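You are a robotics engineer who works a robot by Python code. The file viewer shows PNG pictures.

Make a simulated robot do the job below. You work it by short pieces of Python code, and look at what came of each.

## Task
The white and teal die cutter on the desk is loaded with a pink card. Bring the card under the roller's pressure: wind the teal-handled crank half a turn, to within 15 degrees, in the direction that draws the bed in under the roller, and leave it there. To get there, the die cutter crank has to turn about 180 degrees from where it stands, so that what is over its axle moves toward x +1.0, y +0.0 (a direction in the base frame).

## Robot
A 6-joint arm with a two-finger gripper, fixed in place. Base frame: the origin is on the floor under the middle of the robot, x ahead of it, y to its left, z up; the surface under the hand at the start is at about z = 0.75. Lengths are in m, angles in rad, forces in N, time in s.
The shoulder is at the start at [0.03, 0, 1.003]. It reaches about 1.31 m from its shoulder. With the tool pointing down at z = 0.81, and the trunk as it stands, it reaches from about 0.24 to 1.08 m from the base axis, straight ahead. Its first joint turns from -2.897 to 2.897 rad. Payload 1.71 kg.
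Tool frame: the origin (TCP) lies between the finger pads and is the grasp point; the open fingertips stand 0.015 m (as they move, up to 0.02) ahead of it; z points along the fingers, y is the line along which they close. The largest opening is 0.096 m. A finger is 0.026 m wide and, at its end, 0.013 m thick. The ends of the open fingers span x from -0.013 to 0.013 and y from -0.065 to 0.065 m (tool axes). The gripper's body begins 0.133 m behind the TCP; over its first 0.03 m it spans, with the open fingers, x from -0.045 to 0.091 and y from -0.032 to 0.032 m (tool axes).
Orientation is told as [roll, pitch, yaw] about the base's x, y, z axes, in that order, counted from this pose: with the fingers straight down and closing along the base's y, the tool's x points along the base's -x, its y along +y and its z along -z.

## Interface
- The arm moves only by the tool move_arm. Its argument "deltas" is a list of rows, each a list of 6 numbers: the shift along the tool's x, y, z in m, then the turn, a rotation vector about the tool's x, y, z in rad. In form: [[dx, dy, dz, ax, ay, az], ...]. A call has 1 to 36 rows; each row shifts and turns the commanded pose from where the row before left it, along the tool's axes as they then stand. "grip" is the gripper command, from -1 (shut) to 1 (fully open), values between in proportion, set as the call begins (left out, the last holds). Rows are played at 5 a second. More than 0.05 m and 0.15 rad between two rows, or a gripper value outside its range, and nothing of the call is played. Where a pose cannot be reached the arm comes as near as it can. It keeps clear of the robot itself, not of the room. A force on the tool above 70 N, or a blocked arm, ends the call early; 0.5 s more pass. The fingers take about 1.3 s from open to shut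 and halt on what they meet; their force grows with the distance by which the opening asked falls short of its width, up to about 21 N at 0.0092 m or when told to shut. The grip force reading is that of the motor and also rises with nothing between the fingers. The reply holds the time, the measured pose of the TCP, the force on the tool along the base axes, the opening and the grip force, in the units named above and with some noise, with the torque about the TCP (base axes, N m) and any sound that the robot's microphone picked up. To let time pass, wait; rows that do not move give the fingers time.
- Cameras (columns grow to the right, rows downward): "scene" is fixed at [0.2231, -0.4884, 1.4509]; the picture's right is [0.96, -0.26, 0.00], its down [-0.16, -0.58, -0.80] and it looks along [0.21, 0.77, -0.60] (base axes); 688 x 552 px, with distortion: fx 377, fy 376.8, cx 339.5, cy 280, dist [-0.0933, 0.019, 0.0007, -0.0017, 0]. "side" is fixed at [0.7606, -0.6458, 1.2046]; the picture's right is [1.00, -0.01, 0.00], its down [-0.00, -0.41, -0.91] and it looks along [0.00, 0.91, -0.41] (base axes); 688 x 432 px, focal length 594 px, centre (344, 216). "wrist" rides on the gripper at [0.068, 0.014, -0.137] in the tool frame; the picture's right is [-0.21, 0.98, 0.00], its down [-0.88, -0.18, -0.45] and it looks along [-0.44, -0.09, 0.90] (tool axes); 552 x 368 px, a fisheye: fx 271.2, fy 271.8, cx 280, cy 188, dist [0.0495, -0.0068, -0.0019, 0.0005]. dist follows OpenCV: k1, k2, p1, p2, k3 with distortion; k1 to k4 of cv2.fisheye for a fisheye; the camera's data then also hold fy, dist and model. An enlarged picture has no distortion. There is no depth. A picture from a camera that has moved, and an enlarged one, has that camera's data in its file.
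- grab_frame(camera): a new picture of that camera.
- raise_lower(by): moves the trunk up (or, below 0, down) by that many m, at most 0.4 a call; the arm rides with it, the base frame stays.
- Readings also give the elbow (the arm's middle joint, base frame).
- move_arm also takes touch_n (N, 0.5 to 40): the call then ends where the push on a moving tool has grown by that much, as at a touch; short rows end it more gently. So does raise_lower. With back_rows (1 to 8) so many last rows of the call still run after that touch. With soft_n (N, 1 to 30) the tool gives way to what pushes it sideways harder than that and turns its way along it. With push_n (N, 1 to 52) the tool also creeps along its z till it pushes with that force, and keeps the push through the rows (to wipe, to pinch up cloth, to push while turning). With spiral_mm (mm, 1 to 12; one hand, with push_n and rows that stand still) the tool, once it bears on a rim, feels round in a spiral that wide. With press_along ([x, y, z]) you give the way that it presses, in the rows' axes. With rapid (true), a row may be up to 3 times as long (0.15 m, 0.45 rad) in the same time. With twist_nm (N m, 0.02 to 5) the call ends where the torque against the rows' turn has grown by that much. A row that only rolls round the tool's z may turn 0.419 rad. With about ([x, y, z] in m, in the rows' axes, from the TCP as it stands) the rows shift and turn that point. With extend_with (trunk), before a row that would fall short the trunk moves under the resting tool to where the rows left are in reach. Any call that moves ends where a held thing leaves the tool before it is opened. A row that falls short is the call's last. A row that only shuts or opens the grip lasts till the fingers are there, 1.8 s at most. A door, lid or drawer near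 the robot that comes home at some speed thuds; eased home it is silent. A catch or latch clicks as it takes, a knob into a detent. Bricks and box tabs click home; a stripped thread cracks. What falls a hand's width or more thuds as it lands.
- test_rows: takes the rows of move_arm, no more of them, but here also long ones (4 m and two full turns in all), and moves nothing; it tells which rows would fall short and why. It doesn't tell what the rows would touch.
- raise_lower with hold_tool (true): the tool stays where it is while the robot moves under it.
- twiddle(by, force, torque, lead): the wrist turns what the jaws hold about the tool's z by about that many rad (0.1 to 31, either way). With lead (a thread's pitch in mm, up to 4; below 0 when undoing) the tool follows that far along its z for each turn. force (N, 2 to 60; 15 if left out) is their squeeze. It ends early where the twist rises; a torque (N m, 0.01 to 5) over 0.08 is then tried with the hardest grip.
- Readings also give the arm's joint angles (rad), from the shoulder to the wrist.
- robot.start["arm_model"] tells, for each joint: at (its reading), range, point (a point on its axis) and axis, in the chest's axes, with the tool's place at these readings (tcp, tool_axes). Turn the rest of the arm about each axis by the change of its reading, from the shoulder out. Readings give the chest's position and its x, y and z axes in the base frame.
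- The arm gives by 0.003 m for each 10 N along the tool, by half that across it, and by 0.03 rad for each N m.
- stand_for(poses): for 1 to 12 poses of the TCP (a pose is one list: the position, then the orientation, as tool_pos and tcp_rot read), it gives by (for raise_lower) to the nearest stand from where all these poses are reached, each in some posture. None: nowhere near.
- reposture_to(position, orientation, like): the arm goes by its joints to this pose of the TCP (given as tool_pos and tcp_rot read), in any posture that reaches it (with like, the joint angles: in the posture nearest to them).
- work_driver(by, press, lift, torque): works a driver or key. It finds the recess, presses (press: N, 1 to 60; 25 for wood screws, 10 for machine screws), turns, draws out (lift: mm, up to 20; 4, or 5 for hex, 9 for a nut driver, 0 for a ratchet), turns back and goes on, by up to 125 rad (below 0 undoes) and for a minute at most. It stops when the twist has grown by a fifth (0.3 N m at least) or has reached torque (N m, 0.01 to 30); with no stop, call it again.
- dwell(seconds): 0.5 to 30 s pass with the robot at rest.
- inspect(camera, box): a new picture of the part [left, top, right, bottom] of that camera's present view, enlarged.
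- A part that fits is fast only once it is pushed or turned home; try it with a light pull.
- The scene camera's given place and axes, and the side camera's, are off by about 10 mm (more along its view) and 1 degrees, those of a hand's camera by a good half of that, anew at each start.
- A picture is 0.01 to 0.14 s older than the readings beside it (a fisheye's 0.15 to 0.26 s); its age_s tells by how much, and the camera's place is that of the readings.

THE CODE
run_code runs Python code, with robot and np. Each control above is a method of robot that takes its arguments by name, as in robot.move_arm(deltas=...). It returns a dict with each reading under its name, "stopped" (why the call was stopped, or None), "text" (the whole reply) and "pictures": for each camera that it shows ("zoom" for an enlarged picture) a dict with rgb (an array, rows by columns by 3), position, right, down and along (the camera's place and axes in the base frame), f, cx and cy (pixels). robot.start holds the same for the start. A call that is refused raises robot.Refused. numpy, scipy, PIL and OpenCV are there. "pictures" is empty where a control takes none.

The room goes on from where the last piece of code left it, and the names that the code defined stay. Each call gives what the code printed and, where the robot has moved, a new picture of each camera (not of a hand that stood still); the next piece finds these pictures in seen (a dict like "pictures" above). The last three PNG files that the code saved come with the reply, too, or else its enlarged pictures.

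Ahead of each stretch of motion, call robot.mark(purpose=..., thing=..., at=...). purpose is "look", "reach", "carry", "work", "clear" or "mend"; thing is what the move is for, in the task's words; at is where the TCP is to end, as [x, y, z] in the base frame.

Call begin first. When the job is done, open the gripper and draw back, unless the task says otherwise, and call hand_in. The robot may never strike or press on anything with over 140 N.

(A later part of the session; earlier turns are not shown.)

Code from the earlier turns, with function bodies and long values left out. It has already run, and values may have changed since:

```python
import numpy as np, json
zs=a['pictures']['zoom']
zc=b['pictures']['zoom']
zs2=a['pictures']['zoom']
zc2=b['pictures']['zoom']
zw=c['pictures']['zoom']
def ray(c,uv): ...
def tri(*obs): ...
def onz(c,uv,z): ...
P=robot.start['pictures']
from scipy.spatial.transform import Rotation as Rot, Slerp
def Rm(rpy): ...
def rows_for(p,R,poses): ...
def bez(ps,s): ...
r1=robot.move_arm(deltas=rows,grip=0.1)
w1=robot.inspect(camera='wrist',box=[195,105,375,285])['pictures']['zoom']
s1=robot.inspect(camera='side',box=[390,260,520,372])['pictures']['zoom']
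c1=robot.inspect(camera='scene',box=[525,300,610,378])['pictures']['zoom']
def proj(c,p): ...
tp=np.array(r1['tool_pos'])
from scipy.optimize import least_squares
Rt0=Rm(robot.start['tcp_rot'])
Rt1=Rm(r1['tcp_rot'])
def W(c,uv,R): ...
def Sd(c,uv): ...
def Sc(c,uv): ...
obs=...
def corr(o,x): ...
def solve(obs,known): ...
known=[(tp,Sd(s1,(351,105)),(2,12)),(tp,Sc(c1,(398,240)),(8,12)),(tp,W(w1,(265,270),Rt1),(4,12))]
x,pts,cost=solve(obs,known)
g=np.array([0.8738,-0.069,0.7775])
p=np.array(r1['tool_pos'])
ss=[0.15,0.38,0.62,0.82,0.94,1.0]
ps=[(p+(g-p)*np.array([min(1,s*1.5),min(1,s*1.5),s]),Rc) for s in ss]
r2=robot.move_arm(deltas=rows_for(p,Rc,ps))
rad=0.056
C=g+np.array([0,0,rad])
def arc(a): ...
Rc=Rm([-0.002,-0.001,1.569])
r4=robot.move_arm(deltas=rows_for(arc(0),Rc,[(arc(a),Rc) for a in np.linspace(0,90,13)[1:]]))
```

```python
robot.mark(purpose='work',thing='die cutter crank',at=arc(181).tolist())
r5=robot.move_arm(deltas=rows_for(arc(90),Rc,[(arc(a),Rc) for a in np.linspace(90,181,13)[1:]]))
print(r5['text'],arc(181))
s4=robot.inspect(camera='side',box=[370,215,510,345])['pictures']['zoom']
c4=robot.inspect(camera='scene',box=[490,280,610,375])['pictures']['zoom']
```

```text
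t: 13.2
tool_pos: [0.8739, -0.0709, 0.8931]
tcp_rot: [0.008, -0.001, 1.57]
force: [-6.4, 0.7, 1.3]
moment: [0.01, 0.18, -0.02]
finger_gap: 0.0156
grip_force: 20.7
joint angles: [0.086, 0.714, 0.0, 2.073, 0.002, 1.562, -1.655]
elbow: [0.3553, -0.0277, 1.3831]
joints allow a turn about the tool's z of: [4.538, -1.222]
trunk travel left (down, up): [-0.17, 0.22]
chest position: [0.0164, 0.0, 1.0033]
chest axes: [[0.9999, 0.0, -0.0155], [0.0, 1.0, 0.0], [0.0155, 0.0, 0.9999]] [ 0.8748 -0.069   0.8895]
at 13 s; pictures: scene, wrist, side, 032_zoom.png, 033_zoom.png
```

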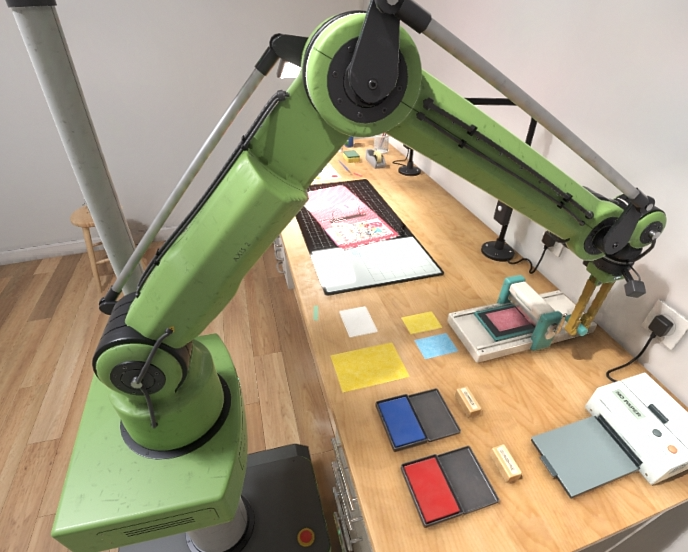

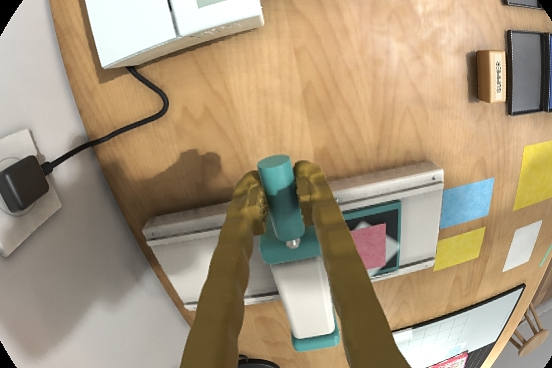

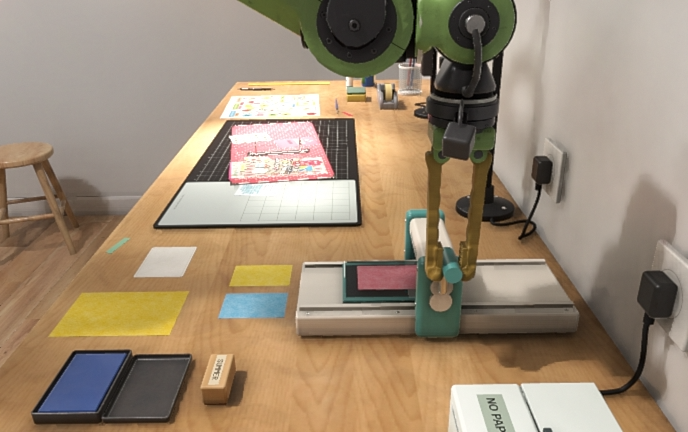

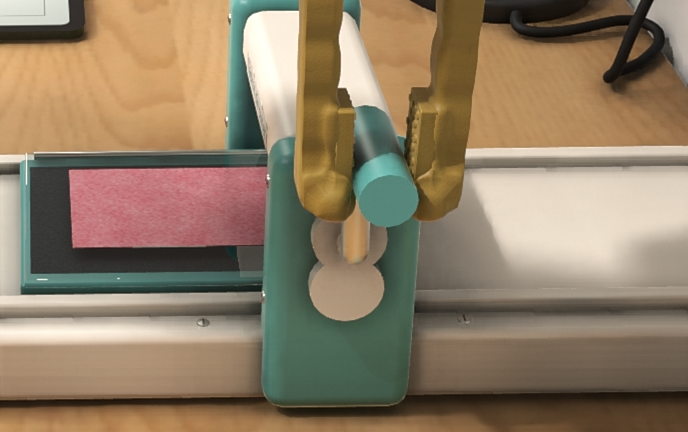

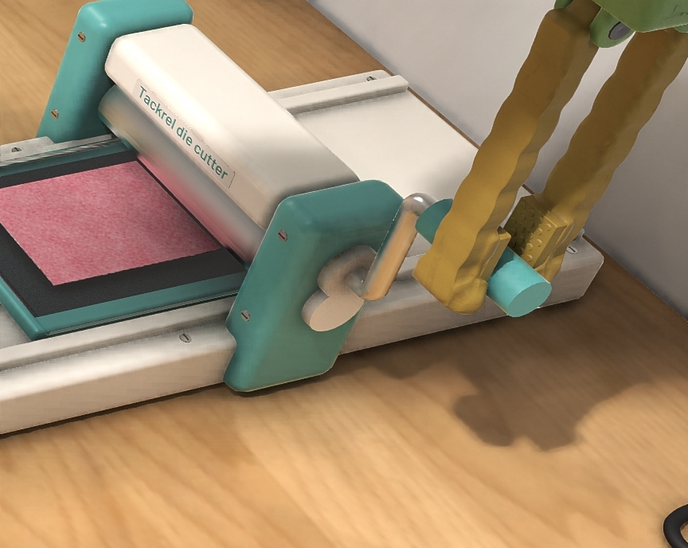

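```python
def ony(o,y):
    a,d=corr(o,x);return a+d*(y-a[1])/d[1]
def ang(p):
    v=p-pts['hub'];return np.degrees(np.arctan2(-v[0],-v[2]))
a0=ang(pts['hend'])
for o in (Sd(s4,(388,200)),Sc(c4,(529,299))):
    q=ony(o,pts['hend'][1]);print(q,(ang(q)-a0)%360)
turn=(ang(ony(Sd(s4,(388,200)),pts['hend'][1]))-a0)%360
if abs(turn-180)<7:
    top=arc(181);end=top+[-0.035,-0.02,0.11]
    robot.mark(purpose='clear',thing='teal handle of the die cutter crank',at=end.tolist())
    r6=robot.move_arm(deltas=[[0]*6],grip=0.0)
    print(r6['text'])
    way=[top+np.array(d) for d in ([0,0,0.012],[0,-0.001,0.035],[-0.005,-0.005,0.062],[-0.016,-0.011,0.086],[-0.028,-0.017,0.103],[-0.035,-0.02,0.11])]
    r7=robot.move_arm(deltas=rows_for(top,Rc,[(q,Rc) for q in way]),grip=1)
    print(r7['text'])
    s5=robot.inspect(camera='side',box=[370,215,510,345])['pictures']['zoom']
    c5=robot.inspect(camera='scene',box=[490,280,610,375])['pictures']['zoom']
```

```text
[ 0.8716 -0.0927  0.8911] 179.02289232391817
[ 0.8706 -0.0927  0.8913] 178.06359604918305
t: 15.1
tool_pos: [0.8738, -0.0706, 0.8927]
tcp_rot: [0.008, 0.001, 1.57]
force: [0.3, -0.6, 0.3]
mean force: [0.23, -0.33, -1.12]
moment: [0.01, 0.04, -0.02]
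finger_gap: 0.0475
grip_force: 0.1
joint angles: [0.084, 0.712, 0.0, 2.073, 0.002, 1.562, -1.655]
elbow: [0.3553, -0.0277, 1.3831]
joints allow a turn about the tool's z of: [4.538, -1.222]
trunk travel left (down, up): [-0.17, 0.22]
chest position: [0.0168, 0.0, 1.0033]
chest axes: [[0.9999, 0.0, -0.0159], [0.0, 1.0, 0.0], [0.0159, 0.0, 0.9999]]
t: 16.7
tool_pos: [0.8434, -0.089, 1.0008]
tcp_rot: [-0.001, 0.003, 1.571]
force: [0.1, 0.5, 0.1]
moment: [0.0, 0.04, 0.01]
finger_gap: 0.0961
grip_force: 0.1
joint angles: [0.113, 0.56, 0.0, 1.925, 0.0, 1.555, -1.682]
elbow: [0.2948, -0.0287, 1.4245]
joints allow a turn about the tool's z of: [4.538, -1.222]
trunk travel left (down, up): [-0.17, 0.22]
chest position: [0.0168, 0.0, 1.0033]
chest axes: [[0.9999, 0.0, -0.0159], [0.0, 1.0, 0.0], [0.0159, 0.0, 0.9999]]
at 17 s; pictures: scene, wrist, side, 037_zoom.png, 038_zoom.png
```

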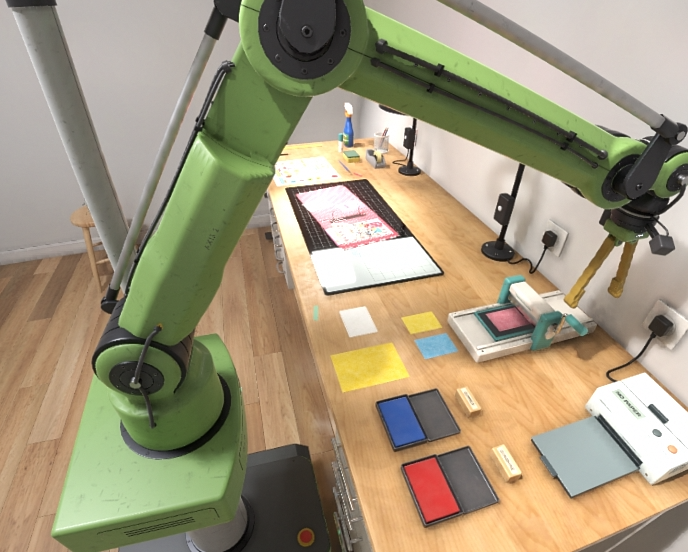

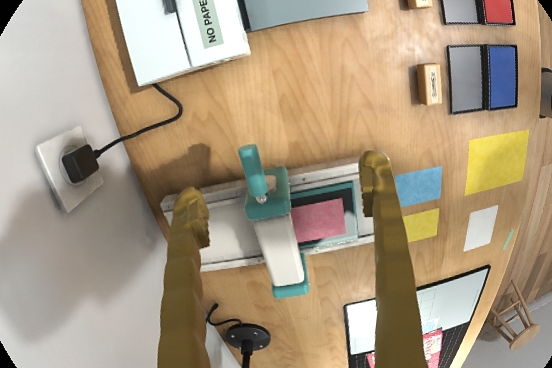

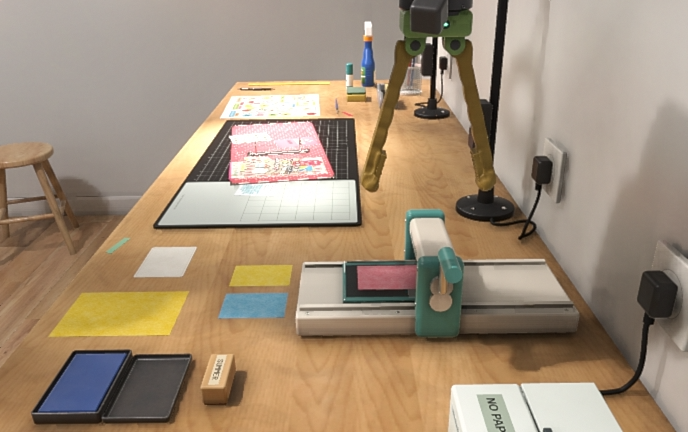

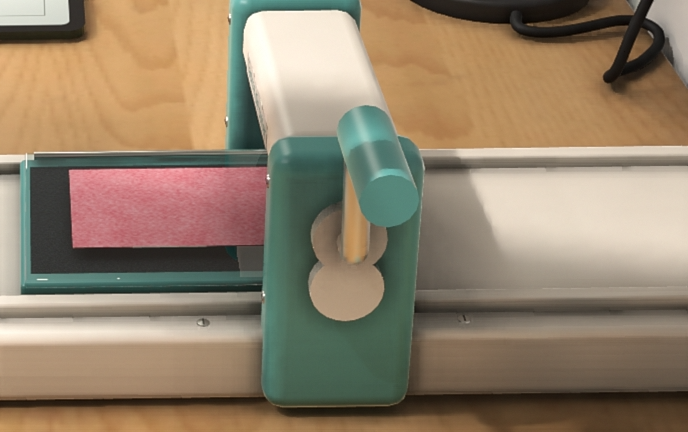

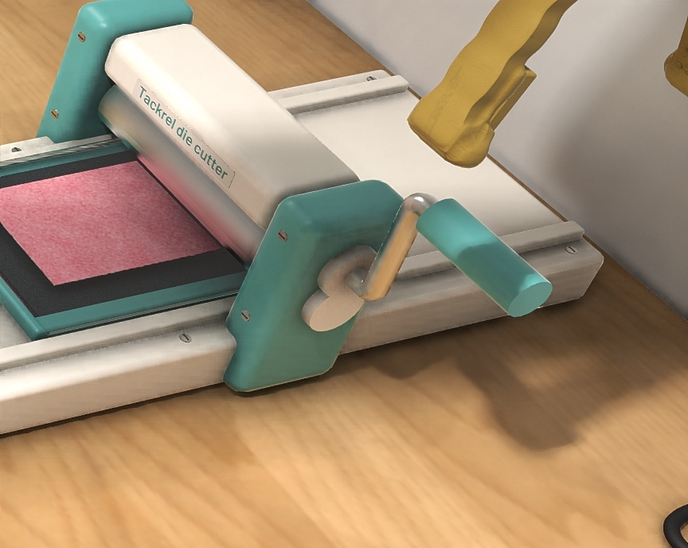

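Request:
hand_in()

```text
Handed in.
```

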